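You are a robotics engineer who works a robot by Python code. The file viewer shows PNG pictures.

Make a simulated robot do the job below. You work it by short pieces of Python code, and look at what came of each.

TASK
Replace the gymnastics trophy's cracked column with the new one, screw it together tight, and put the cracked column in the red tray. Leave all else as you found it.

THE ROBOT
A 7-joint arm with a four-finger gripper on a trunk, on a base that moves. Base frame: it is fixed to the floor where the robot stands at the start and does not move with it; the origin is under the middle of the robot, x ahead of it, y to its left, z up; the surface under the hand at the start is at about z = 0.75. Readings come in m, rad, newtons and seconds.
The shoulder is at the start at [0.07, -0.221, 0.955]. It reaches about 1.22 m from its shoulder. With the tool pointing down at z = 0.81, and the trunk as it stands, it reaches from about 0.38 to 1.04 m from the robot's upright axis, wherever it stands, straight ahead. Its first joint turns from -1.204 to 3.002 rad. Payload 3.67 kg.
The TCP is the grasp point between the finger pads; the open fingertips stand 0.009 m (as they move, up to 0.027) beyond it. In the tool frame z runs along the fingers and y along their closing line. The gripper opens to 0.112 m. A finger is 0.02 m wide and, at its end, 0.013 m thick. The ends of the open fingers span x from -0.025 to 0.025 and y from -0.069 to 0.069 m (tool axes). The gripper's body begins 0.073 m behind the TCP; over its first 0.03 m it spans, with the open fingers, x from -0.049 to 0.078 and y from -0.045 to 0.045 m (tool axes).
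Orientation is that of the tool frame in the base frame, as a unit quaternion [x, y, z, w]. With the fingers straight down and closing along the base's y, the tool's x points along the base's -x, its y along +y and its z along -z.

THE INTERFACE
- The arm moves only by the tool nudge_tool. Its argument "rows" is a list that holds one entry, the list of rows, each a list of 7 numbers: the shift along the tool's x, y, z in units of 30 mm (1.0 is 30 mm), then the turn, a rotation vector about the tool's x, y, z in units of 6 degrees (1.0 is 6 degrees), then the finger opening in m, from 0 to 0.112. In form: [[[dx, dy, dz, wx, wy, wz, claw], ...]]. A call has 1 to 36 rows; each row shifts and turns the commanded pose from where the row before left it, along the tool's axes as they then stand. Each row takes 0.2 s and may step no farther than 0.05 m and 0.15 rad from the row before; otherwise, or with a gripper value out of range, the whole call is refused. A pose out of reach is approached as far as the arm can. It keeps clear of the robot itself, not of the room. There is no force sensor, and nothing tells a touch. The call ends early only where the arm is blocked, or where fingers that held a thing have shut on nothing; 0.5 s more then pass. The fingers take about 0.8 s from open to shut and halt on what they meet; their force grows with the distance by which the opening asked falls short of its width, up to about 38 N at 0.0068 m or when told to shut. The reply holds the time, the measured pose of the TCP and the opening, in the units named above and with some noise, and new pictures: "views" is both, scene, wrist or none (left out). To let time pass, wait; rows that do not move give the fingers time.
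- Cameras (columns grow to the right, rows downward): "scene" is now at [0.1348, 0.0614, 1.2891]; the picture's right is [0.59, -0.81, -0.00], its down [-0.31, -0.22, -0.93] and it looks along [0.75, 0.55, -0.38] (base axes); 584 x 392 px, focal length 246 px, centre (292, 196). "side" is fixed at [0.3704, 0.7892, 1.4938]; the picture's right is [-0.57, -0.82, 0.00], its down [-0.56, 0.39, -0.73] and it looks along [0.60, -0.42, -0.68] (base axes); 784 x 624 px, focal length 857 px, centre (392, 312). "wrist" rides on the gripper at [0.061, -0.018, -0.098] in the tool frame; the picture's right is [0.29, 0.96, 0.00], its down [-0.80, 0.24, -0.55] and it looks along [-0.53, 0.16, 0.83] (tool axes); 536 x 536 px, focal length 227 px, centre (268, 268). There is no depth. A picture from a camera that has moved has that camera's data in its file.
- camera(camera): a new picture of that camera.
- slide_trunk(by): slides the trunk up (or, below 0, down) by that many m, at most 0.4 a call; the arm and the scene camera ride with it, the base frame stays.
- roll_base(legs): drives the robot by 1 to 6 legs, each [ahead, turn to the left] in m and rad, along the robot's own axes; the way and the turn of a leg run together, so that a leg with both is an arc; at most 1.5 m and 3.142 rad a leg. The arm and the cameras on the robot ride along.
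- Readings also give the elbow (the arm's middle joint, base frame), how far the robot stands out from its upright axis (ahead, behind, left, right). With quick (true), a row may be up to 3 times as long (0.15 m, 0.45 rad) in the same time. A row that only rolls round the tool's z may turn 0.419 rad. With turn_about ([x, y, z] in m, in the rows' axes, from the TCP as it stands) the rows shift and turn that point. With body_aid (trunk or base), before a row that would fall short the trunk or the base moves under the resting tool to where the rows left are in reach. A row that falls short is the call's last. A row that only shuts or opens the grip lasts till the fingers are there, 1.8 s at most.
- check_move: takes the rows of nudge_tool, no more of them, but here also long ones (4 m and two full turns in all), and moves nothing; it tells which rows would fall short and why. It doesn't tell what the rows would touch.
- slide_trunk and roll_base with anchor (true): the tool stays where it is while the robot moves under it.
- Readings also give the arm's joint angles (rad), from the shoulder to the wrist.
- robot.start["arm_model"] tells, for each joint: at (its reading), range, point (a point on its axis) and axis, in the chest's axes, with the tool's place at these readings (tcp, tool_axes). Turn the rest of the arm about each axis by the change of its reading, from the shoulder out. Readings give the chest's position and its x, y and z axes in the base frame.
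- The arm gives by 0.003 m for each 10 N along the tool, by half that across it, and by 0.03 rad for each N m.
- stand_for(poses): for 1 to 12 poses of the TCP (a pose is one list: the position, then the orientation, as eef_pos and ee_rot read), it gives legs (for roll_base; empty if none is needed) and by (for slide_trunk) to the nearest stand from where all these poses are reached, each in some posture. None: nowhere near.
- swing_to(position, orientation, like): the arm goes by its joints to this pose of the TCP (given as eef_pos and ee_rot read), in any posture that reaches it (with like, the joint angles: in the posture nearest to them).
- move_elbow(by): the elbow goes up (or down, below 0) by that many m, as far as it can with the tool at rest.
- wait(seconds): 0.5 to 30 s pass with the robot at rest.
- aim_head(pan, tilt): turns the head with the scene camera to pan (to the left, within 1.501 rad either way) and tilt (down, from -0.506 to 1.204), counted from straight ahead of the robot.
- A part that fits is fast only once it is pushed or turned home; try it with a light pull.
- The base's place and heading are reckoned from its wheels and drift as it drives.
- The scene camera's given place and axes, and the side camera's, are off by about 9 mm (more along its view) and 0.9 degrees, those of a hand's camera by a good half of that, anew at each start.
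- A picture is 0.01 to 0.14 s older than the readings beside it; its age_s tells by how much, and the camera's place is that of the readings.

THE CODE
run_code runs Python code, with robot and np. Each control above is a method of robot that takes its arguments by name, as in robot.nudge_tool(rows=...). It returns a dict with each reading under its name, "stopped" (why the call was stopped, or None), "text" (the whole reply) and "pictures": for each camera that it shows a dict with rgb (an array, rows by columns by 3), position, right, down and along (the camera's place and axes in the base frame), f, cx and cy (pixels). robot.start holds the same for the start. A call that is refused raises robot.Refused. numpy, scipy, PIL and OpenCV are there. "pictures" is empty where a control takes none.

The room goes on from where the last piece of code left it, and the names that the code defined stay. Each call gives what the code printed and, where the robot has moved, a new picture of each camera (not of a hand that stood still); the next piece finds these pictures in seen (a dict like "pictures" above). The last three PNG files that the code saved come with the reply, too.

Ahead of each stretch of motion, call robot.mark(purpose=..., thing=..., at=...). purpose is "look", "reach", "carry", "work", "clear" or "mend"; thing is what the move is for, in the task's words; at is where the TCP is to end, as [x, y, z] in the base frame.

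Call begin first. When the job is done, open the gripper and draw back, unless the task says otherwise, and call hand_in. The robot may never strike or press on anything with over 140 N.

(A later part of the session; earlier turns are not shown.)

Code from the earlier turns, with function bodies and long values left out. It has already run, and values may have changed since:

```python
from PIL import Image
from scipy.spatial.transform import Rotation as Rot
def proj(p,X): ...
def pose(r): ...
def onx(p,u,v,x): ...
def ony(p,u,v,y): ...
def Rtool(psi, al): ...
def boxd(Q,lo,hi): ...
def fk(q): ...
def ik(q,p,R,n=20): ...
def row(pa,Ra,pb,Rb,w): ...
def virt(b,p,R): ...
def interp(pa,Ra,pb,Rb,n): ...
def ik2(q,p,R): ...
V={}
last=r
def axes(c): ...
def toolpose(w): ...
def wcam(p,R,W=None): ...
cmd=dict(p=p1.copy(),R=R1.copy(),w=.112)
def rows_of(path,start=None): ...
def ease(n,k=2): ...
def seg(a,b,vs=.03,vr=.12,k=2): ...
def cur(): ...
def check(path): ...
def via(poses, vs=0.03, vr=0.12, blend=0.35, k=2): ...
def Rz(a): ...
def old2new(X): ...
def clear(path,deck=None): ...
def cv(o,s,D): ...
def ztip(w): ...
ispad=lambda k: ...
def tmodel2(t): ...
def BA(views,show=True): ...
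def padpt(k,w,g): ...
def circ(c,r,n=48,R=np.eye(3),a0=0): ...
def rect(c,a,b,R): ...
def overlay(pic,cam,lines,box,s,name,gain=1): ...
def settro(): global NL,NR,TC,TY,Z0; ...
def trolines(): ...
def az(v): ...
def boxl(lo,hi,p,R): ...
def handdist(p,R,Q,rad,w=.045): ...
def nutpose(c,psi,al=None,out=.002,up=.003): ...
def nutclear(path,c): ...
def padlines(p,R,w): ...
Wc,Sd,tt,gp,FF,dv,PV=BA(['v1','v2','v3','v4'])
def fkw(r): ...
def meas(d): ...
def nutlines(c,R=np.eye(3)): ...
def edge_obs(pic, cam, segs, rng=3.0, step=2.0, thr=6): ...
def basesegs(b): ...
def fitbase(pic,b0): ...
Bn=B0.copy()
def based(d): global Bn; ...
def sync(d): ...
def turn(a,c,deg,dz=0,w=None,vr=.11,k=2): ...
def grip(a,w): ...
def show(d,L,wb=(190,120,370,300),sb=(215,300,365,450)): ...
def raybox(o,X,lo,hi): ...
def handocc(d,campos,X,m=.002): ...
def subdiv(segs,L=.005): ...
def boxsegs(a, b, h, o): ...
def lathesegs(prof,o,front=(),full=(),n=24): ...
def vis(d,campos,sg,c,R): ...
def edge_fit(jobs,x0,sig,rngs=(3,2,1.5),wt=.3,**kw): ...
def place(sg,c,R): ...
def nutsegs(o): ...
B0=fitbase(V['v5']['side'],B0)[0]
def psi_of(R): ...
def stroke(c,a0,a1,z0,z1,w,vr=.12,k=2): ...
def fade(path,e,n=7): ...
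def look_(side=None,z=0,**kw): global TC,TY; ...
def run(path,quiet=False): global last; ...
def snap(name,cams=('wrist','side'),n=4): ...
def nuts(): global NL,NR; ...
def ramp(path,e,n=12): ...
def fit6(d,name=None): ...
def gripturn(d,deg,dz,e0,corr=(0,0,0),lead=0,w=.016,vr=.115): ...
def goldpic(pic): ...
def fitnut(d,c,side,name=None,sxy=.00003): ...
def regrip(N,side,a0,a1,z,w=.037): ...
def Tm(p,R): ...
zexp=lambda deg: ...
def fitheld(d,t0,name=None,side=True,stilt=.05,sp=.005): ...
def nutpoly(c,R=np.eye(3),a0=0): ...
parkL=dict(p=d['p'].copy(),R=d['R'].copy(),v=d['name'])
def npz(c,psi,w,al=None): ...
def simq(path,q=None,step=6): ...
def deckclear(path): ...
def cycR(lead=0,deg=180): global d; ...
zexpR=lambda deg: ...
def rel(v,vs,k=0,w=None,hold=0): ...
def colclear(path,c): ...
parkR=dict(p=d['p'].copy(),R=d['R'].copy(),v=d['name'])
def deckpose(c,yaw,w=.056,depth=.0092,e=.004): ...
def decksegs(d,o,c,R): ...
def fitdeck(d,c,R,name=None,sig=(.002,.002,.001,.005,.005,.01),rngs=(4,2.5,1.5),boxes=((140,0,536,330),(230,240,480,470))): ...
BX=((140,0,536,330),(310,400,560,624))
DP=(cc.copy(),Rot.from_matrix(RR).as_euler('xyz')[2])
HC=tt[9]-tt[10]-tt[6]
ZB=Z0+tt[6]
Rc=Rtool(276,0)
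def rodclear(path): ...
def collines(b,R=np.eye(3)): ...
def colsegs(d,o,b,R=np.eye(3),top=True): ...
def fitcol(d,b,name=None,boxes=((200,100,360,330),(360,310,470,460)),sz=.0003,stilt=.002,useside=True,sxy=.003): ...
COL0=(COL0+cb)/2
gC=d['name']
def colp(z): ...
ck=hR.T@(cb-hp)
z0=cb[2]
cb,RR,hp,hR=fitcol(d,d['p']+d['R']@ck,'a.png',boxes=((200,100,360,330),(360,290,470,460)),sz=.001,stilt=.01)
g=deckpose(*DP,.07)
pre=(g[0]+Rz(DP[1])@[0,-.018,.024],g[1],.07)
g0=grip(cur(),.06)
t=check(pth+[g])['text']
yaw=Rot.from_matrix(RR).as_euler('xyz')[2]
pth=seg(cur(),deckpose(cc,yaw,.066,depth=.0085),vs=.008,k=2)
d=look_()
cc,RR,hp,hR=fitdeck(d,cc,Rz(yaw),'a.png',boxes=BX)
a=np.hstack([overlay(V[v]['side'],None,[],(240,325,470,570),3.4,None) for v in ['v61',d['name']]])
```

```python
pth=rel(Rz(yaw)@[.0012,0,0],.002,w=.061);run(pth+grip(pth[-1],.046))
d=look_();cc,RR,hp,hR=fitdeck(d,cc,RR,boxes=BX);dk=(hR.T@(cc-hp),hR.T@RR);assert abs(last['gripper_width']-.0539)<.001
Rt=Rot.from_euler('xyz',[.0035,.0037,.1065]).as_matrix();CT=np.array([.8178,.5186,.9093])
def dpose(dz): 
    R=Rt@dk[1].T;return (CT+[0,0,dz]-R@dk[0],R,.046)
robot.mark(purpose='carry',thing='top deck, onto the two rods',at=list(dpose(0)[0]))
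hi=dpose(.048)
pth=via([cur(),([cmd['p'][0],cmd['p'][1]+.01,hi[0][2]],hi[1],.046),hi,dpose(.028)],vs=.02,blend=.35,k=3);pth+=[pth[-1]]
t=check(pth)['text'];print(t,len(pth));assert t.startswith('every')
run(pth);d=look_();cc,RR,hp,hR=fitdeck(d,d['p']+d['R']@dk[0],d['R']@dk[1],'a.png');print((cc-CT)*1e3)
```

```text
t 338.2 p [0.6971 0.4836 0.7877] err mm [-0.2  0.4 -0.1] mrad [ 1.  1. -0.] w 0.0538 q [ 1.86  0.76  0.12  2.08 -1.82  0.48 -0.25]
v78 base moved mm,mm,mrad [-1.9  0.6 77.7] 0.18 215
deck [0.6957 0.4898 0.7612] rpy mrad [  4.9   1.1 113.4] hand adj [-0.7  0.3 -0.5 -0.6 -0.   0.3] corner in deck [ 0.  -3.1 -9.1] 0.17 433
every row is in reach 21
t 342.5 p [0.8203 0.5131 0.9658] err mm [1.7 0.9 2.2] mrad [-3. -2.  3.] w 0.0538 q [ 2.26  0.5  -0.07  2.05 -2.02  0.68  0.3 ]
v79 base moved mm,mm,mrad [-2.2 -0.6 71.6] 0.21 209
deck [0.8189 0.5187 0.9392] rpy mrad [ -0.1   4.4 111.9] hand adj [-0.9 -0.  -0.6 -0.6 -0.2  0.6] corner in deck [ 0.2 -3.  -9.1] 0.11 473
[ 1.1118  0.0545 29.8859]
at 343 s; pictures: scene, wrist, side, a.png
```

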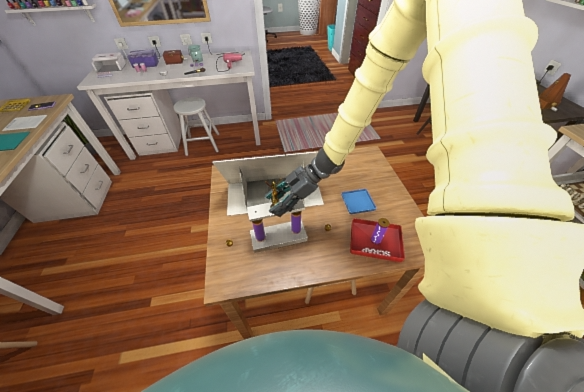

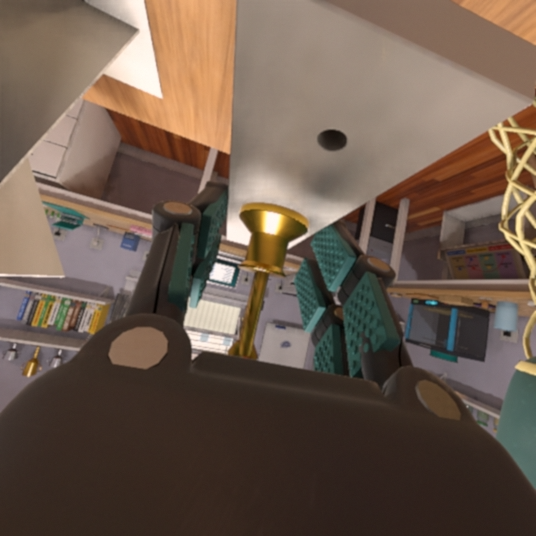

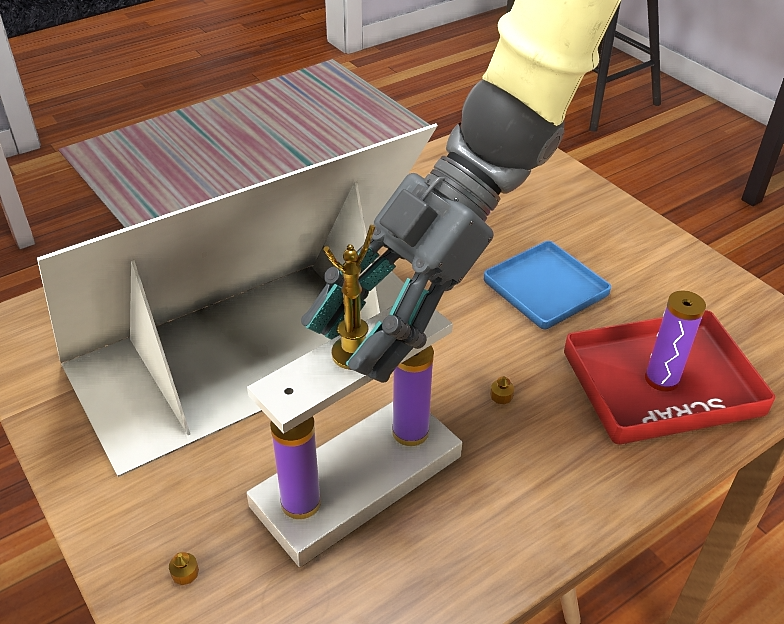

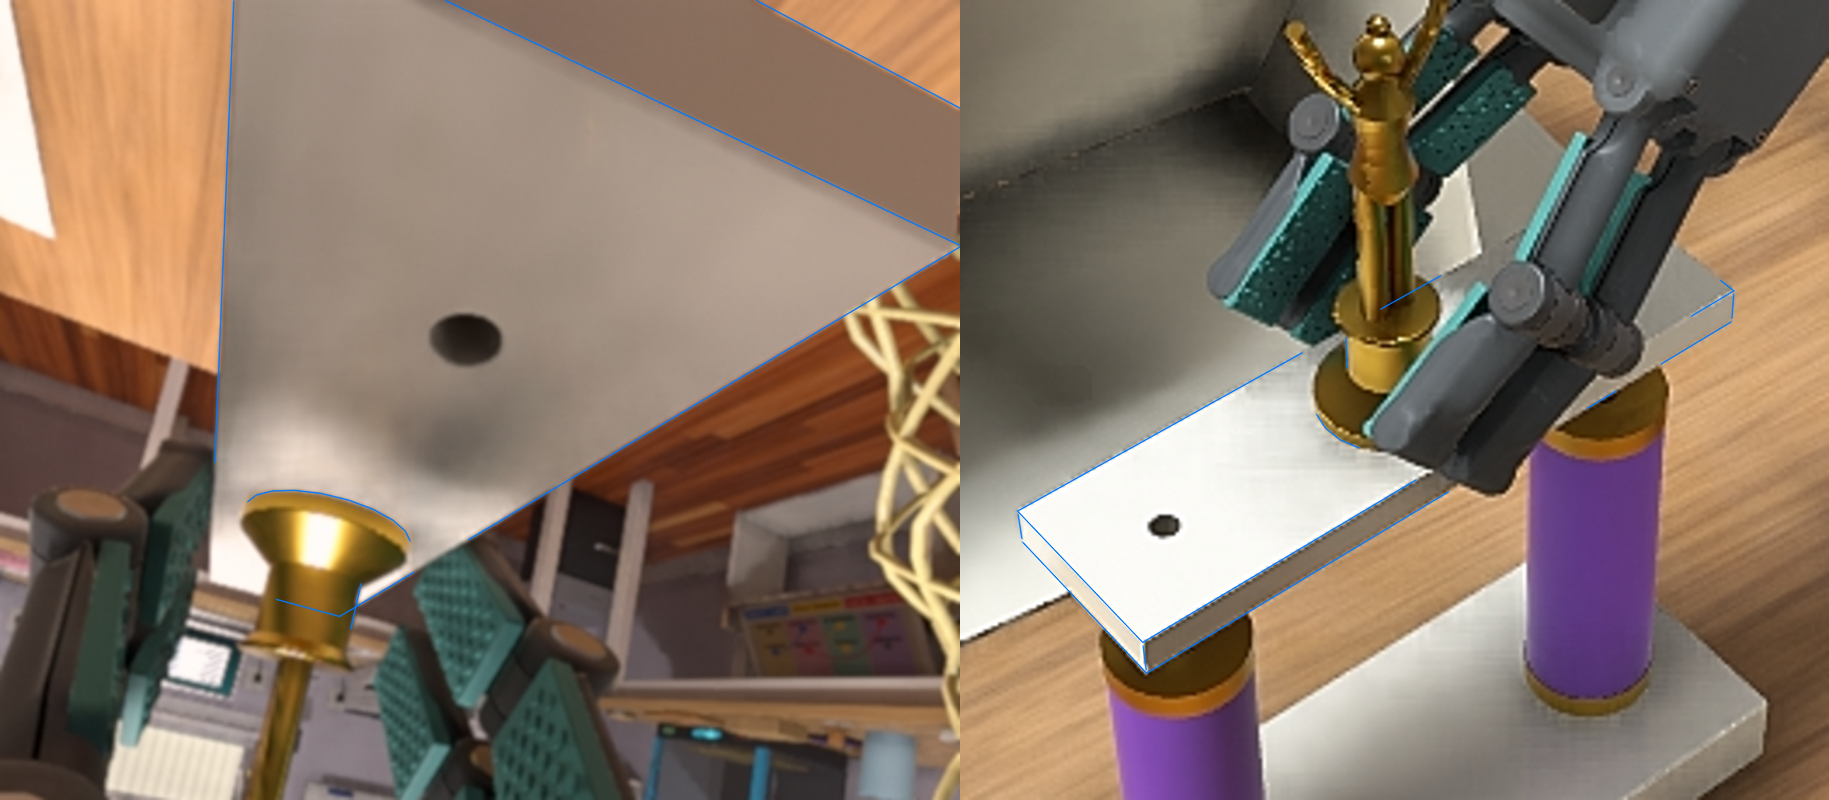

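```python
dk=(hR.T@(cc-hp),hR.T@RR);cmd.update(p=hp,R=hR)
pth=seg(cur(),dpose(.0245),vs=.002,k=0);run(pth+[pth[-1]]);d=look_();cc,RR,hp,hR=fitdeck(d,d['p']+d['R']@dk[0],d['R']@dk[1]);print((cc-CT)*1e3)
assert np.hypot(*(cc-CT)[:2])<.0015
cmd.update(p=hp,R=hR)
pth=seg(cur(),dpose(.023),vs=.002,k=0);pth+=seg(pth[-1],dpose(.017),vs=.0015,k=0);run(pth);d=look_();cc,RR,hp,hR=fitdeck(d,d['p']+d['R']@dk[0],d['R']@dk[1],'a.png');print((cc-CT)*1e3)
```

```text
t 343.6 p [0.8183 0.5136 0.9598] err mm [-0.4  1.4 -0.3] mrad [-6.  0. -4.] w 0.0538 q [ 2.24  0.51 -0.06  2.05 -2.01  0.66  0.29]
v80 base moved mm,mm,mrad [-2.2 -0.6 71.7] 0.21 210
deck [0.8178 0.5195 0.9336] rpy mrad [ -1.    5.6 102.4] hand adj [-0.4  0.1 -0.3 -0.6 -0.1  0.5] corner in deck [ 0.2 -3.1 -9.2] 0.11 475
[ 0.0102  0.9355 24.2891]
t 345.1 p [0.8173 0.5116 0.9521] err mm [-1.3 -0.7 -0.4] mrad [ 4. -0. -4.] w 0.0538 q [ 2.23  0.52 -0.05  2.04 -2.01  0.66  0.27]
v81 base moved mm,mm,mrad [-2.2 -0.6 71.7] 0.19 210
deck [0.817  0.5182 0.9256] rpy mrad [  8.2   3.6 102.9] hand adj [ 0.   0.6 -0.2 -0.6 -0.1  0.6] corner in deck [ 0.1 -3.1 -9.1] 0.13 468
[-0.8101 -0.3694 16.3416]
at 345 s; pictures: scene, wrist, side, a.png
```

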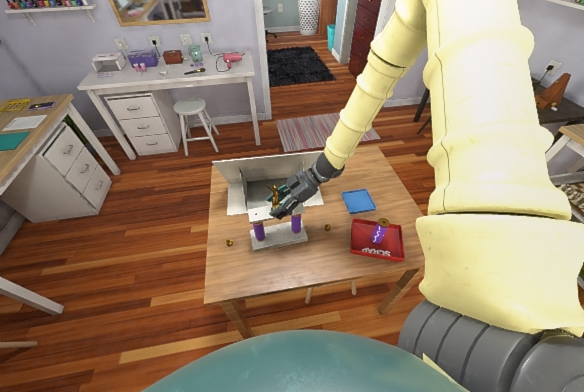

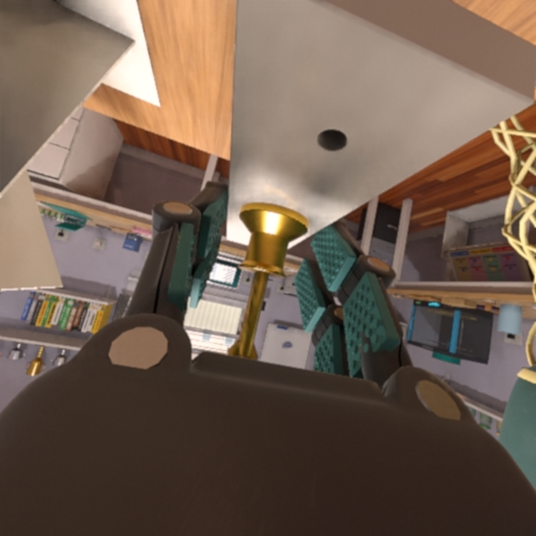

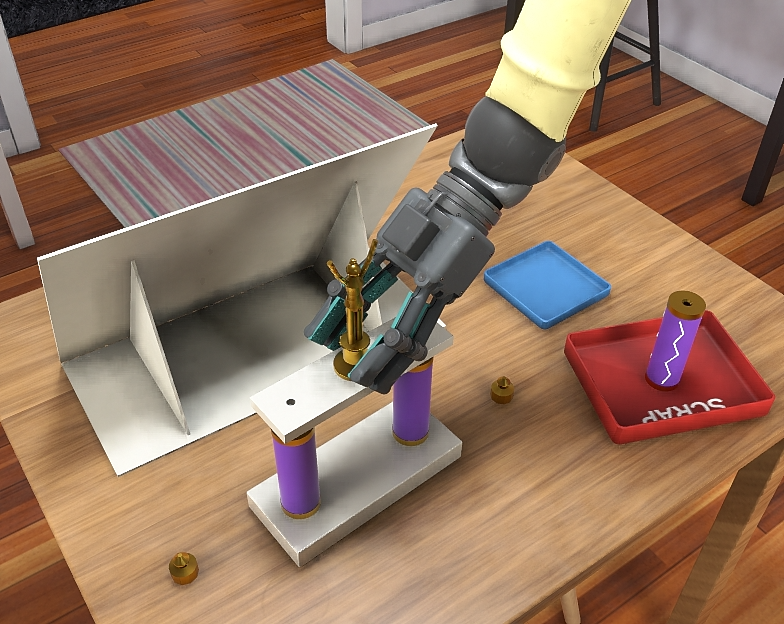

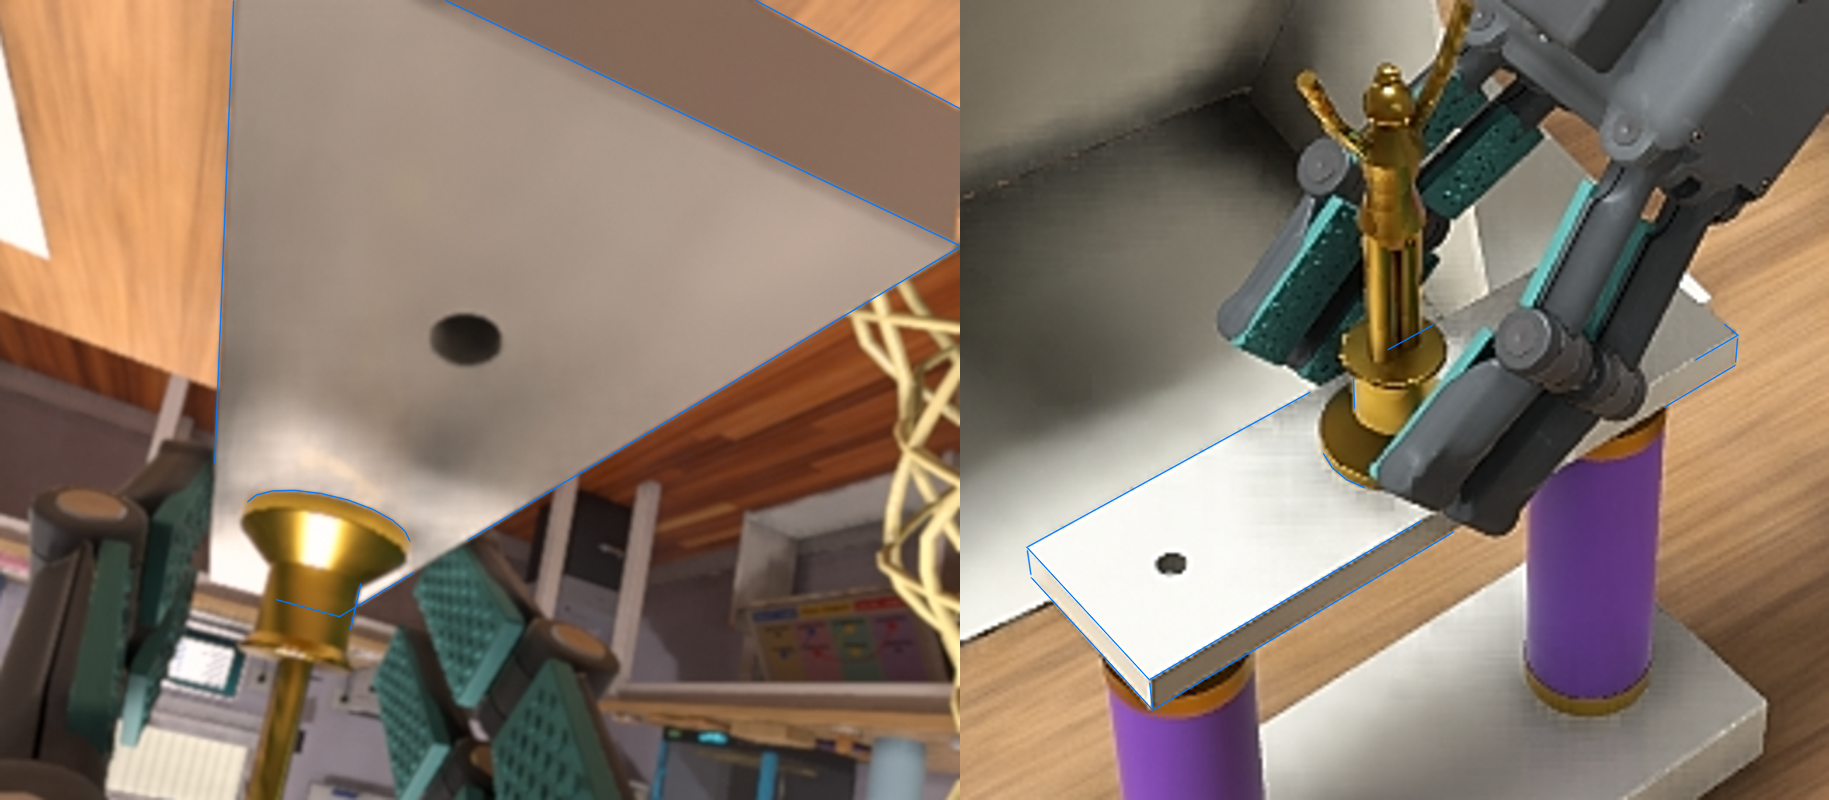

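```python
run(rel([.0005,.0002,-.0172],.003,1,hold=1));d=look_();cc,RR,hp,hR=fitdeck(d,d['p']+d['R']@dk[0],d['R']@dk[1]);print((cc-CT)*1e3)
assert abs((cc-CT)[2])<.0015
robot.mark(purpose='clear',thing='top deck of the trophy',at=list(cmd['p']+[0,-.08,.05]))
run(grip(cur(),.07));d=look_();cc,RR,hp,hR=fitdeck(d,cc,RR,'a.png');print((cc-CT)*1e3);DECK1=(cc.copy(),RR.copy())
# where the finials stand
def fitpark(dw,ds,c,name=None):
    cam=wcam(dw['p'],dw['R'],Wc);sn=vis(dw,cam['position'],nutsegs(cam['position']-c),c,np.eye(3));ss=vis(ds,Sd['position'],nutsegs(Sd['position']-c),c,np.eye(3))
    g=lambda x:(wcam(dw['p']+x[3:],dw['R'],Wc),place(sn,c+x[:3],np.eye(3)));f=lambda x:(Sd,place(ss,c+x[:3],np.eye(3)))
    x,e,n=edge_fit([(dw['wrist'],g)]+[(ds['side'],f)]*(len(ss)>3),np.zeros(6),[.004,.004,.0007,.0005,.0005,.0005],rngs=(4,2.5,1.5),step=1.)
    if name:
        u=proj(Sd,c).astype(int);Image.fromarray(np.hstack([overlay(dw['wrist'],g(x)[0],[np.array(s) for s in g(x)[1]],(225,130,335,250),6,None),overlay(ds['side'],Sd,[np.array(s) for s in f(x)[1]],(u[0]-24,u[1]-30,u[0]+24,u[1]+18),15,None)])).save(name)
    print('finial',c+x[:3],'hand adj',x[3:]*1e3,'in tool',dw['R'].T@(c+x[:3]-dw['p']-x[3:]),e,n);return c+x[:3],dw['p']+x[3:]
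PR,_=fitpark(V[parkR['v']],d,np.array([.8305,.319,.7505]),'b.png');PL,_=fitpark(V[parkL['v']],d,np.array([.82,.711,.7505]),'c.png')
```

```text
t 346.7 p [0.817  0.5113 0.9358] err mm [-1.2 -0.1  1. ] mrad [-1.  0.  0.] w 0.0538 q [ 2.19  0.53 -0.04  2.02 -2.    0.66  0.25]
v82 base moved mm,mm,mrad [-2.2 -0.6 71.7] 0.21 211
deck [0.8171 0.5183 0.9092] rpy mrad [  6.3   3.9 103. ] hand adj [-0.1  0.5 -0.2 -0.3 -0.2  0.6] corner in deck [ 0.1 -3.1 -9.2] 0.16 457
[-0.6524 -0.3187 -0.095 ]
t 347.4 p [0.8171 0.5109 0.9355] err mm [-0.9 -0.4 -0.1] mrad [1. 1. 1.] w 0.0699 q [ 2.19  0.53 -0.04  2.02 -2.    0.66  0.24]
v83 base moved mm,mm,mrad [-2.1 -0.6 71.8] 0.23 211
deck [0.8168 0.5182 0.9097] rpy mrad [  5.7   3.8 102.5] hand adj [-0.4  0.5 -0.7 -0.5  0.   0.7] corner in deck [-0.2 -3.6 -9.9] 0.16 482
[-0.9811 -0.366   0.3519]
finial [0.83   0.3183 0.7498] hand adj [-0.4874 -0.0165  0.0768] in tool [0.0282 0.0003 0.0307] 0.31 208
finial [0.8178 0.7109 0.7503] hand adj [-0.406   0.2831 -0.2067] in tool [0.0299 0.0003 0.0344] 0.3 209
at 347 s; pictures: scene, wrist, side, a.png, b.png, c.png
```

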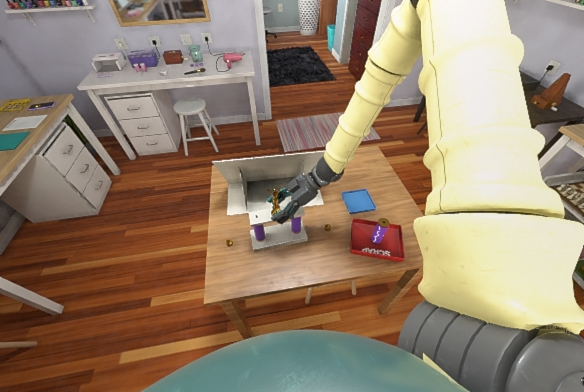

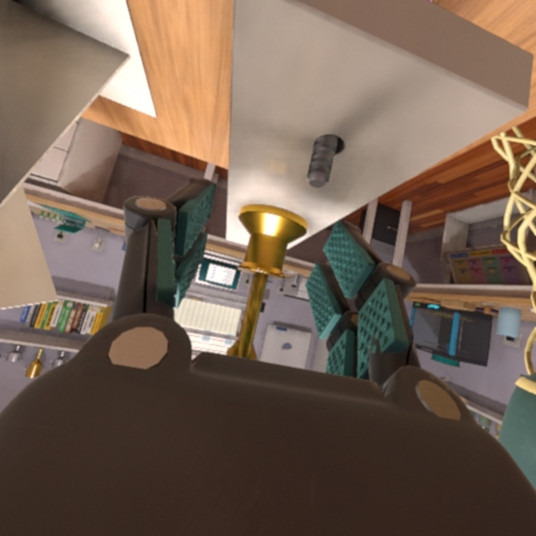

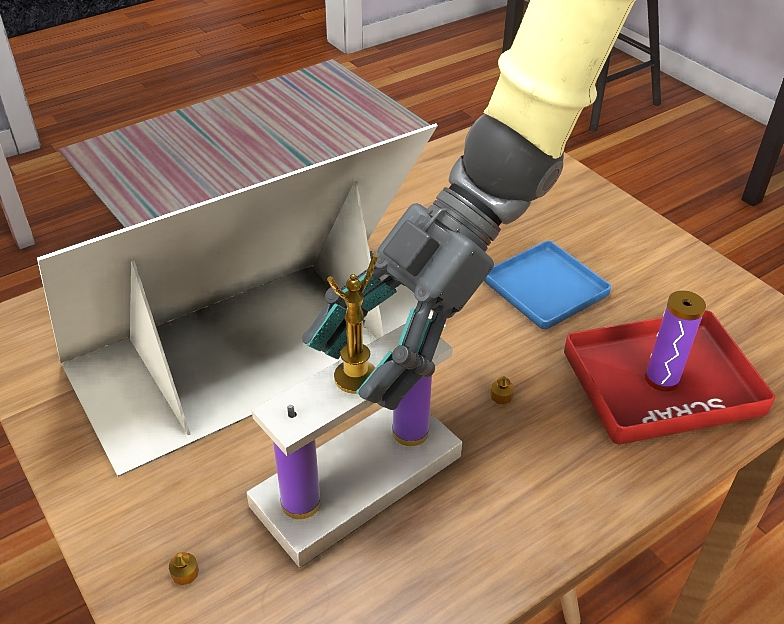

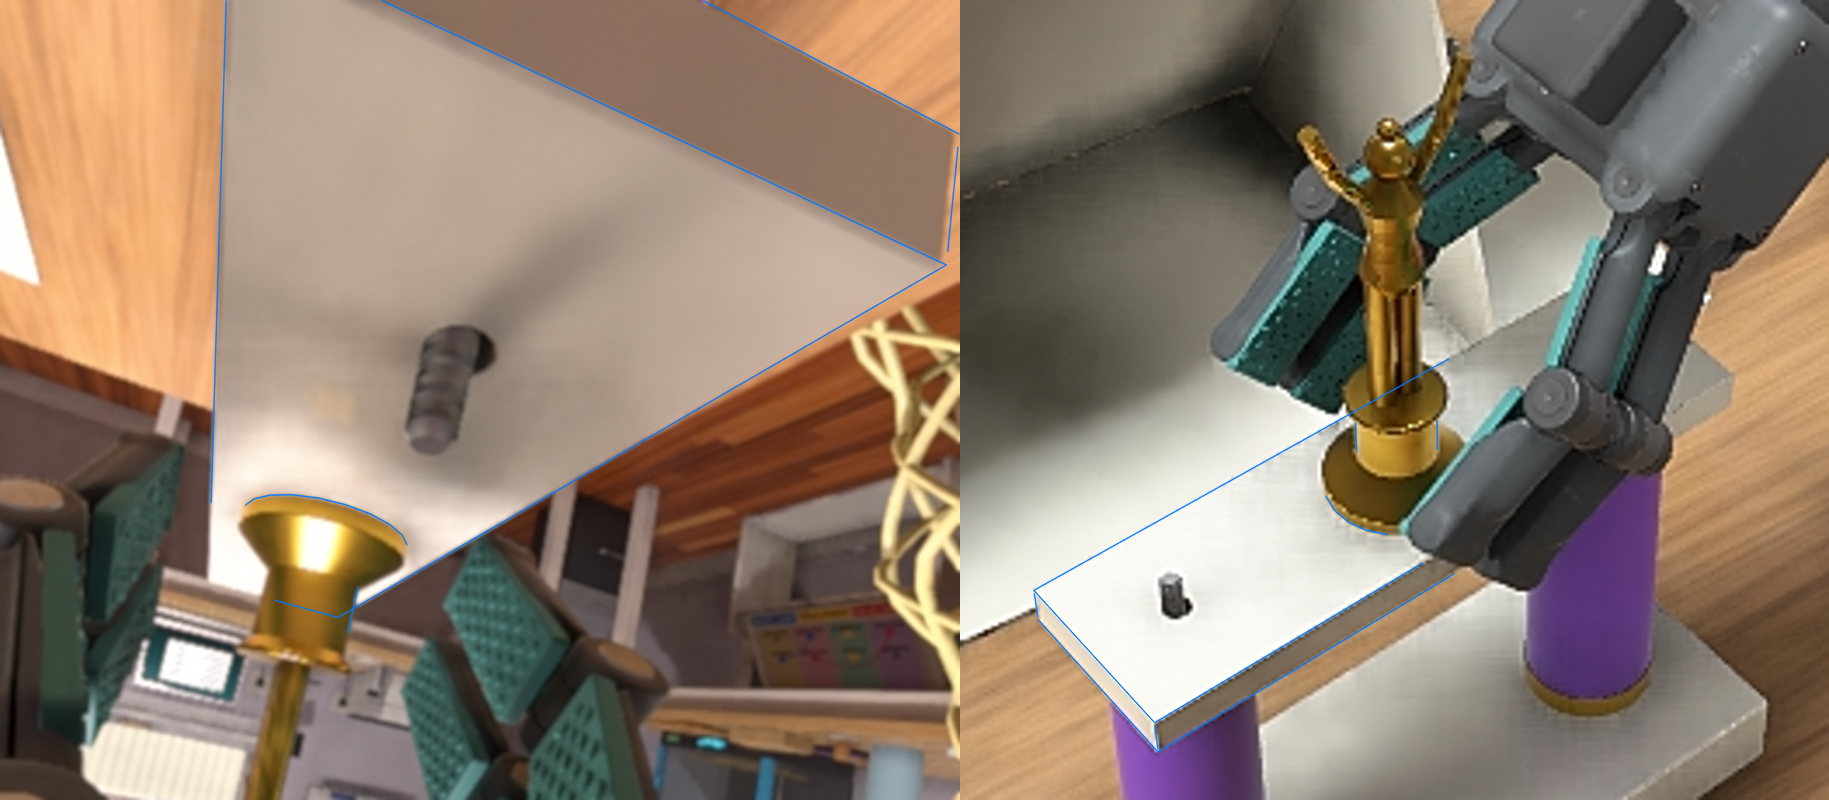

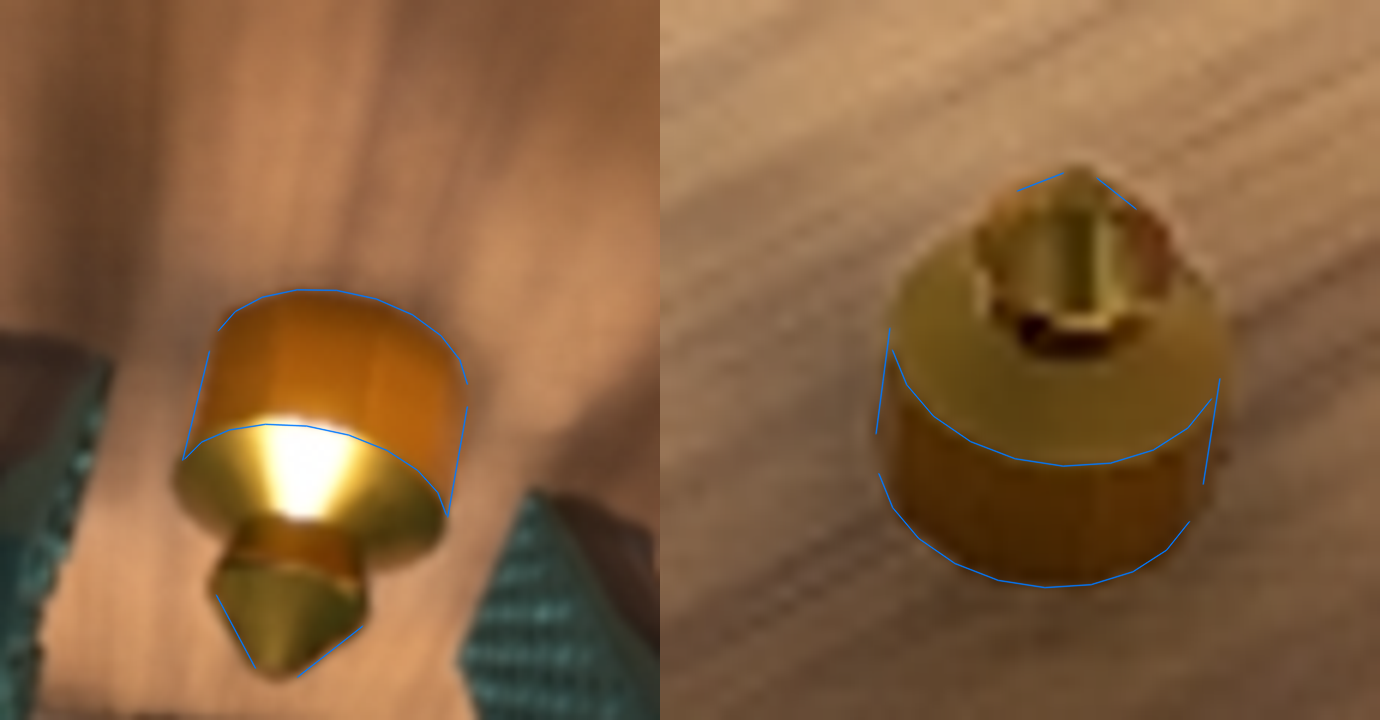

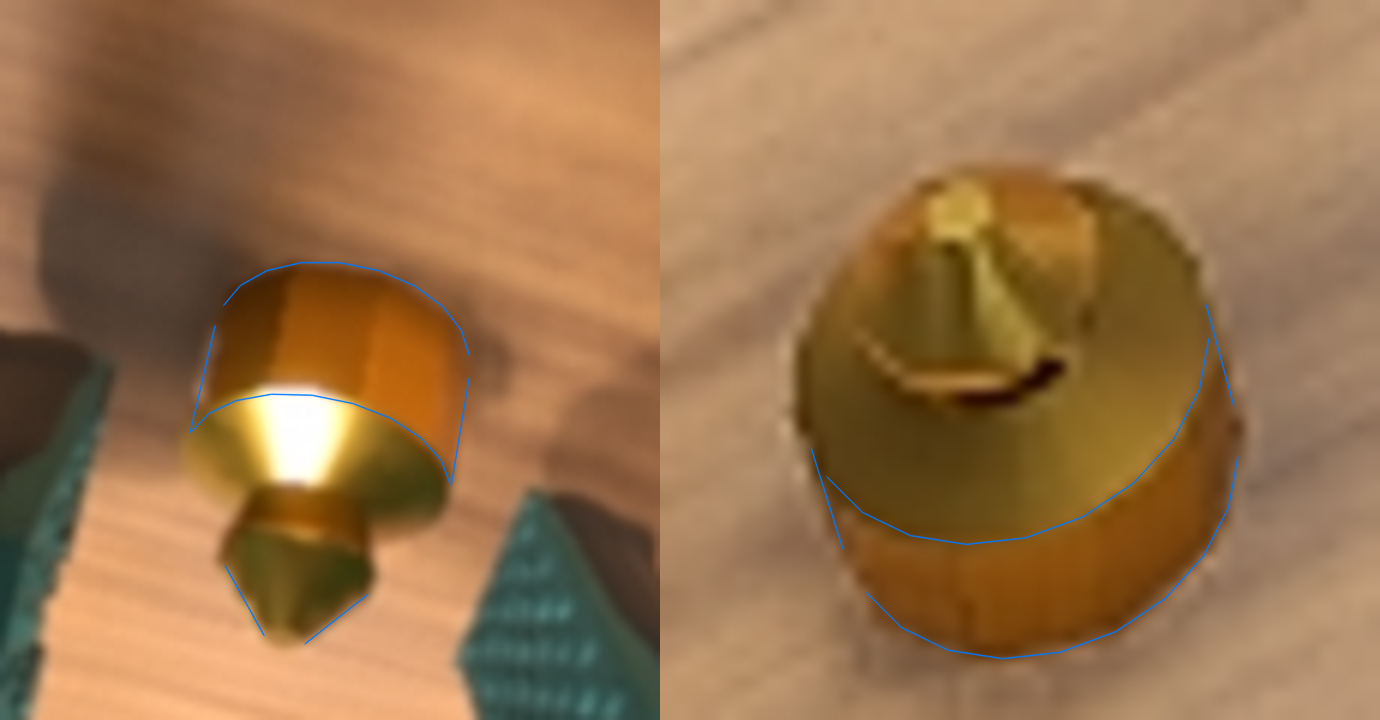

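```python
RODL_=np.array([.8104,.5880,.9092]);RODR_=np.array([.8254,.4488,.9092])
TC,TY=DECK1[0]*[1,1,0]+[0,0,.9092],.103;nuts()
TC0=TC-np.r_[(Bn-B0)[:2],0];TY0=TY-(Bn-B0)[2]
pth=via([cur(),(cmd['p']+Rz(TY)@[0,-.05,.045],cmd['R'],.07),npz([.832,.335,.93],270,.055,44),npz(PR+[0,-.01,.06],265,.042),npz(PR+[0,0,.0008],265,.037)],vs=.026,k=3);pth+=[pth[-1]]
t=check(pth)['text'];print(t,len(pth),clear(pth),deckclear(pth[2:]),nutclear(pth,PR));assert t.startswith('every') and clear(pth)[0]>.008 and deckclear(pth[2:])>.006
robot.mark(purpose='reach',thing='right finial nut',at=list(pth[-1][0]))
run(pth);d=look_();c,hp=fitpark(d,V['v83'],PR,'b.png')
```

```text
every row is in reach 19 (np.float64(0.0158), np.float64(0.117)) 0.0172 0.006
t 351.5 p [0.8313 0.3186 0.7906] err mm [1.3 0.5 0.3] mrad [ 2. -0. -1.] w 0.0355 q [ 2.01  0.74 -0.16  1.86 -2.    0.58  0.14]
v84 base moved mm,mm,mrad [-2.  -0.3 75.5] 0.25 215
finial [0.8296 0.3179 0.7495] hand adj [-0.0009  0.1318  0.0659] in tool [0.0275 0.0023 0.0313] 0.33 204
at 352 s; pictures: scene, wrist, side, b.png
```

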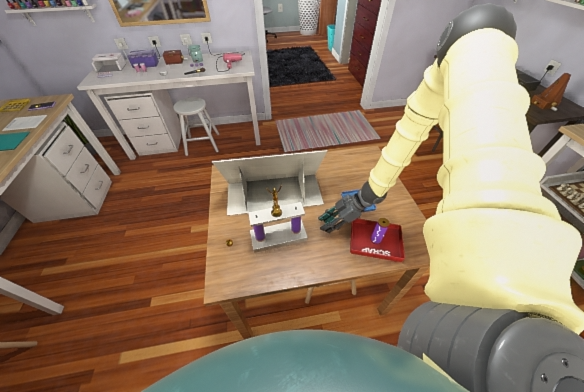

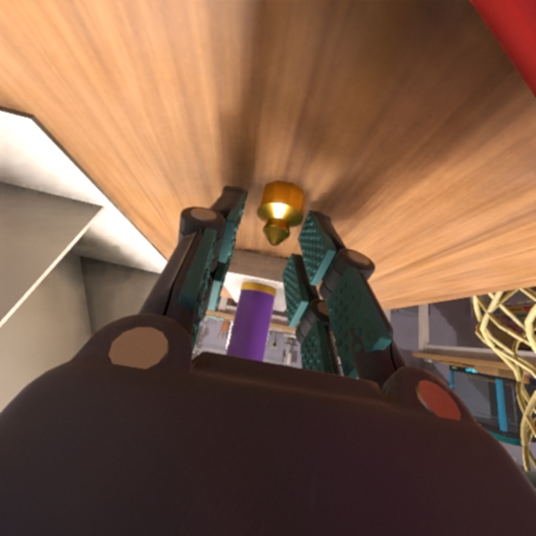

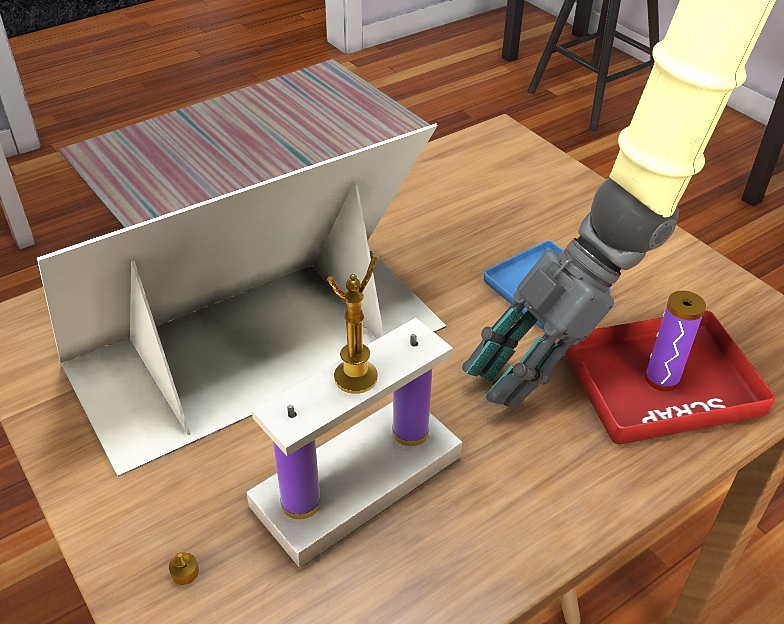

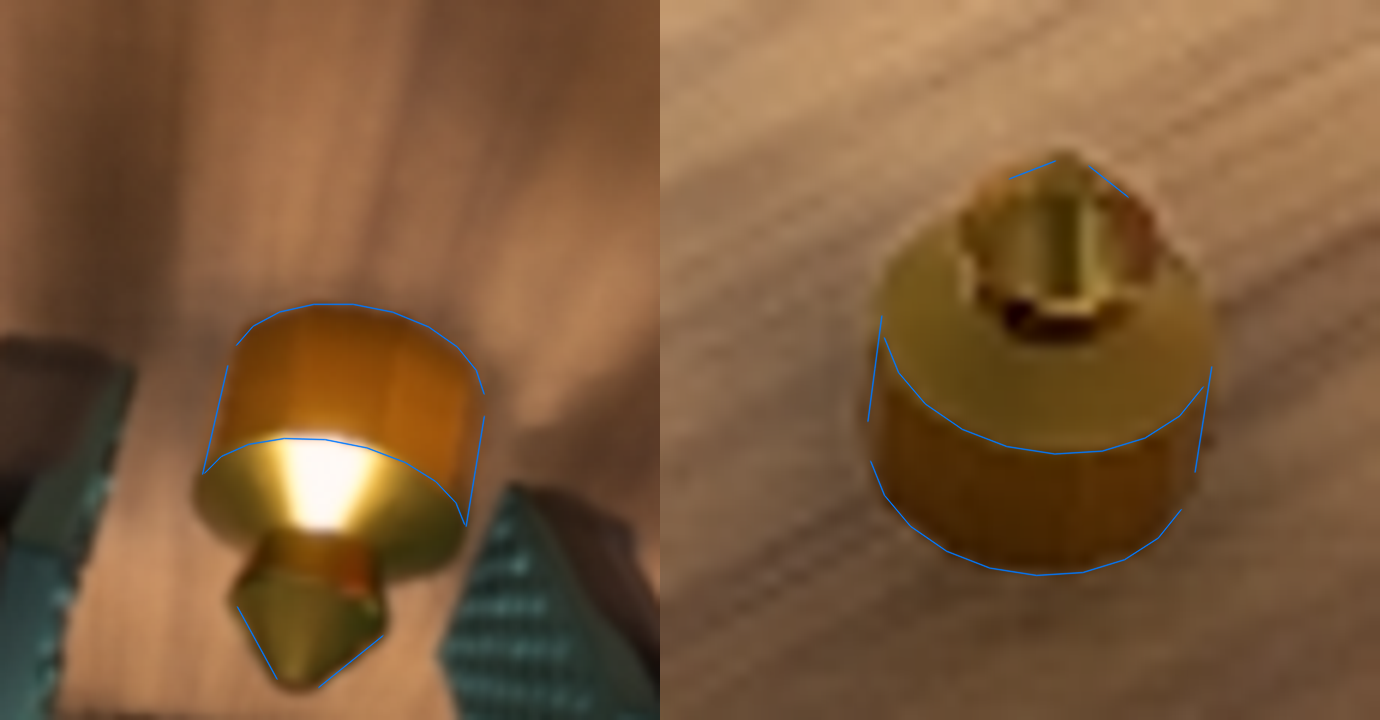

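```python
pth=rel(cmd['R']@[.0012,.002,.0007],.003,w=.031,hold=1);run(pth+grip(pth[-1],.016));d=look_()
def fitontable(d,c,name=None):
    cam=wcam(d['p'],d['R'],Wc);sn=vis(d,cam['position'],nutsegs(cam['position']-c),c,np.eye(3))
    g=lambda x:(cam,place(sn,c+x[:3],np.eye(3)))
    x,e,n=edge_fit([(d['wrist'],g)],np.zeros(3),[.002,.002,.0003],rngs=(3,2,1.5),step=1.)
    if name: overlay(d['wrist'],cam,[np.array(s) for s in g(x)[1]],(225,130,335,260),6,name)
    t=d['R'].T@(c+x-d['p']);print('finial',c+x,'in tool',t,e,n);return t
nk=fitontable(d,c,'b.png');gR=d['name'];nk[1]=-.0002;print(last['gripper_width']);assert .024<last['gripper_width']<.028
nkR=d['R'].T
def npose(N,psi,z): 
    R=Rtool(psi,40);return (N+[0,0,z]-R@nk,R,.016)
robot.mark(purpose='carry',thing='right finial nut, onto its rod',at=list(npose(RODR_,366,.004)[0]))
pth=via([cur(),(cmd['p']+[0,0,.14],Rtool(272,40),.016),npose(RODR_+[.003,-.055,0],335,.035),npose(RODR_,366,.03),npose(RODR_,366,.0235)],vs=.024,blend=.4);pth+=[pth[-1]]
t=check(pth+[npose(RODR_,a,.004) for a in (366,320,270,230,186)])['text'];print(t,len(pth),clear(pth),deckclear(pth));assert t.startswith('every') and deckclear(pth)>.01 and min(clear(pth))>.012
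run(pth);d=look_();c,Rn=fitheld(d,nk,'c.png',sp=.0007);print(c-RODR_)
def rodlines(N): return [circ(N+[0,0,z],r) for z,r in [(0,.0025),(.009,.0025),(.0115,.0015)]]
show(d,nutlines(c,Rn)+rodlines(RODR_),wb=(225,130,345,260),sb=(380,285,460,365))
```

```text
t 352.6 p [0.8289 0.3194 0.7892] err mm [-1.1  1.3 -0.5] mrad [-0. -1.  9.] w 0.0259 q [ 2.01  0.74 -0.16  1.86 -2.01  0.58  0.13]
v85 base moved mm,mm,mrad [-2.  -0.3 75.6] 0.25 215
finial [0.829  0.3177 0.7496] in tool [0.0265 0.     0.029 ] 0.45 129
0.0259
every row is in reach 22 (np.float64(0.0178), np.float64(0.03)) 0.016
t 357.6 p [0.8236 0.4477 0.9703] err mm [-0.2 -0.7 -1.6] mrad [-3.  0. -9.] w 0.0259 q [ 2.07 -0.2  -0.44  1.73 -2.64  1.23 -0.37]
v86 base moved mm,mm,mrad [-2.  -0.5 74.7] 0.23 205
nut in tool [ 0.0257 -0.      0.0291] tilt [-0.014  0.042] corner out,up mm 0.8 2.1 0.23 104 1
[-0.001  -0.001   0.0224]
at 358 s; pictures: scene, wrist, side, b.png, c.png, a.png
```

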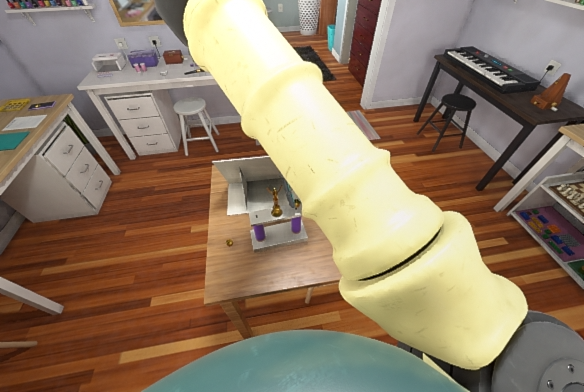

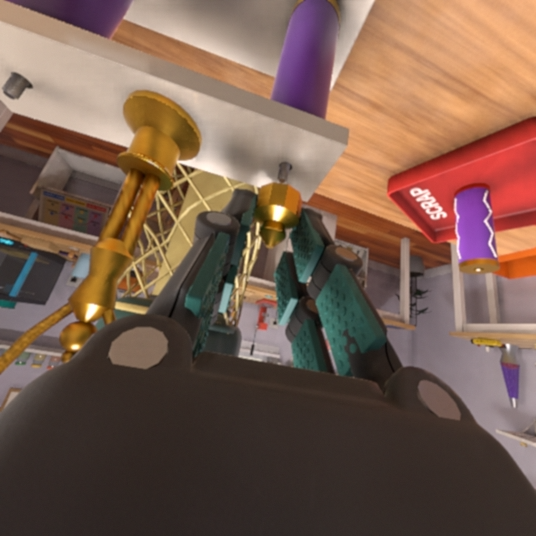

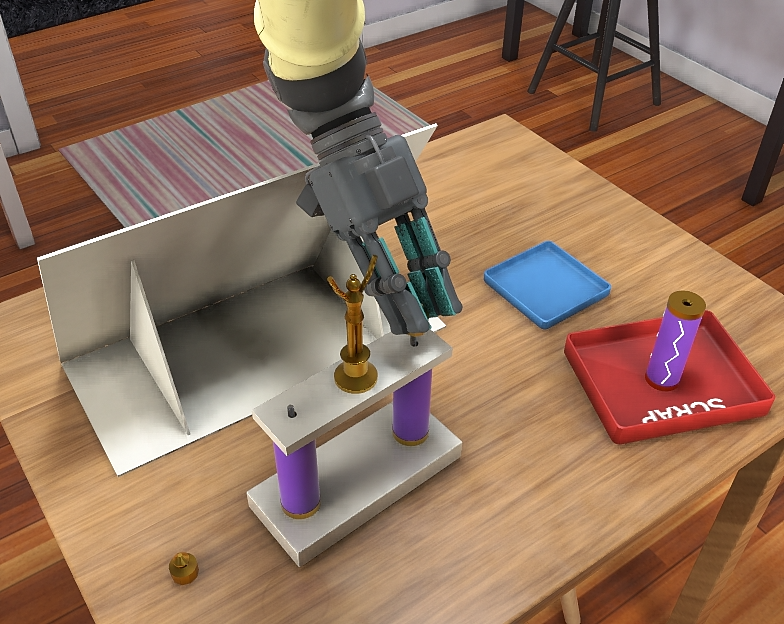

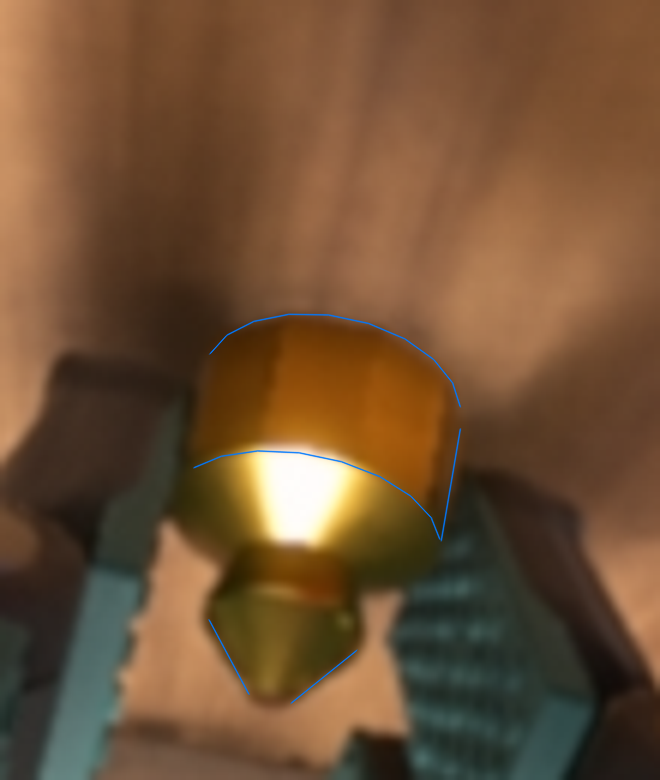

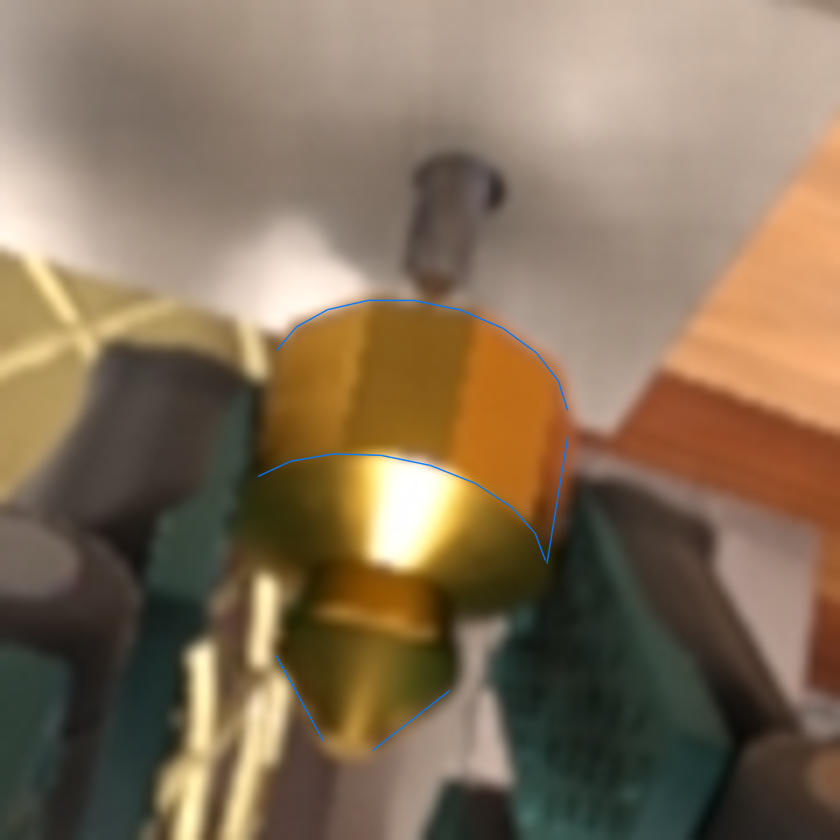

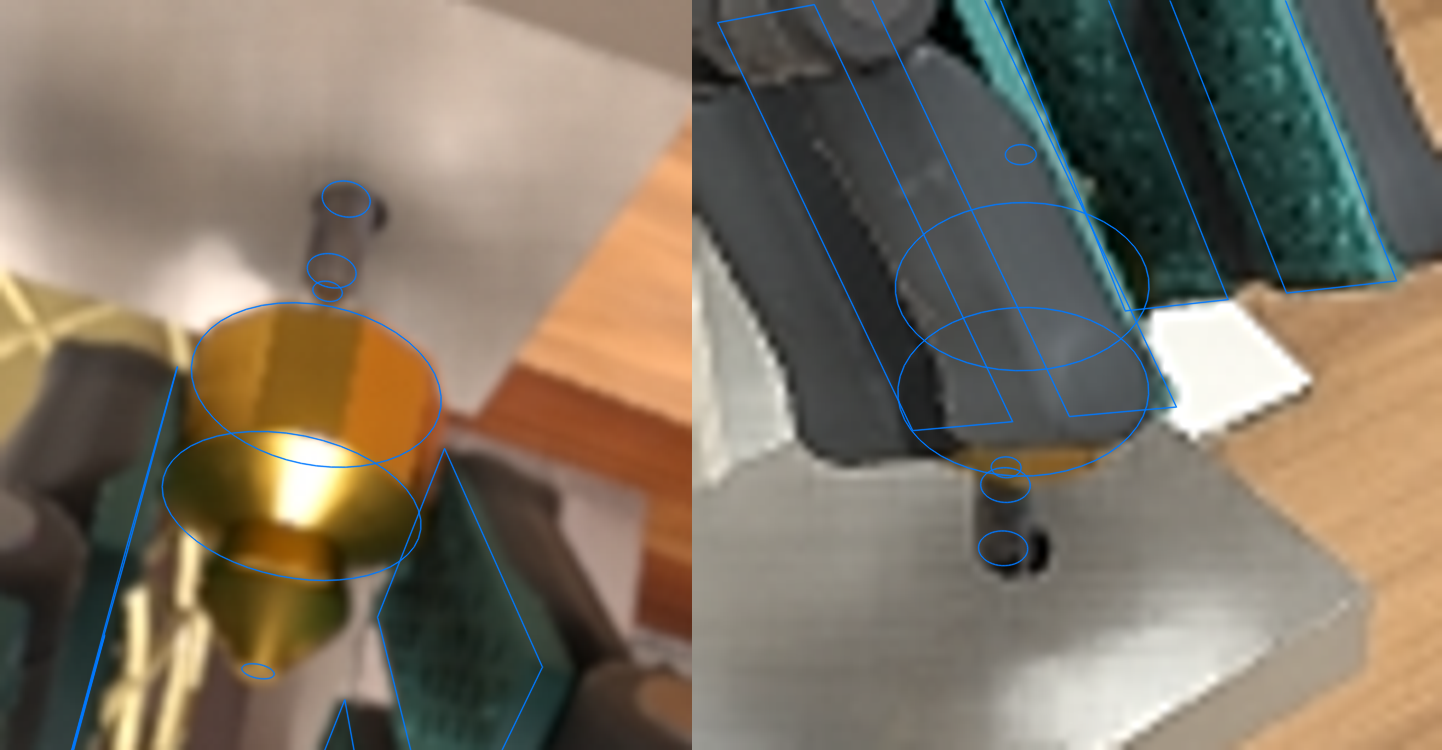

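```python
d=snap('v87')
c,Rn=fitheld(d,nk,'b.png',sp=.002)
print(c, (c-RODR_)*1e3)
show(d,rodlines(RODR_),sb=(340,260,490,410))
```

```text
v87 nut in tool [0.0254 0.0001 0.0296] tilt [-0.017  0.049] corner out,up mm 1.4 2.3 0.17 102 1
[0.8239 0.4476 0.9314] [-1.5239 -1.2191 22.2256]
at 358 s; pictures: b.png, a.png
```

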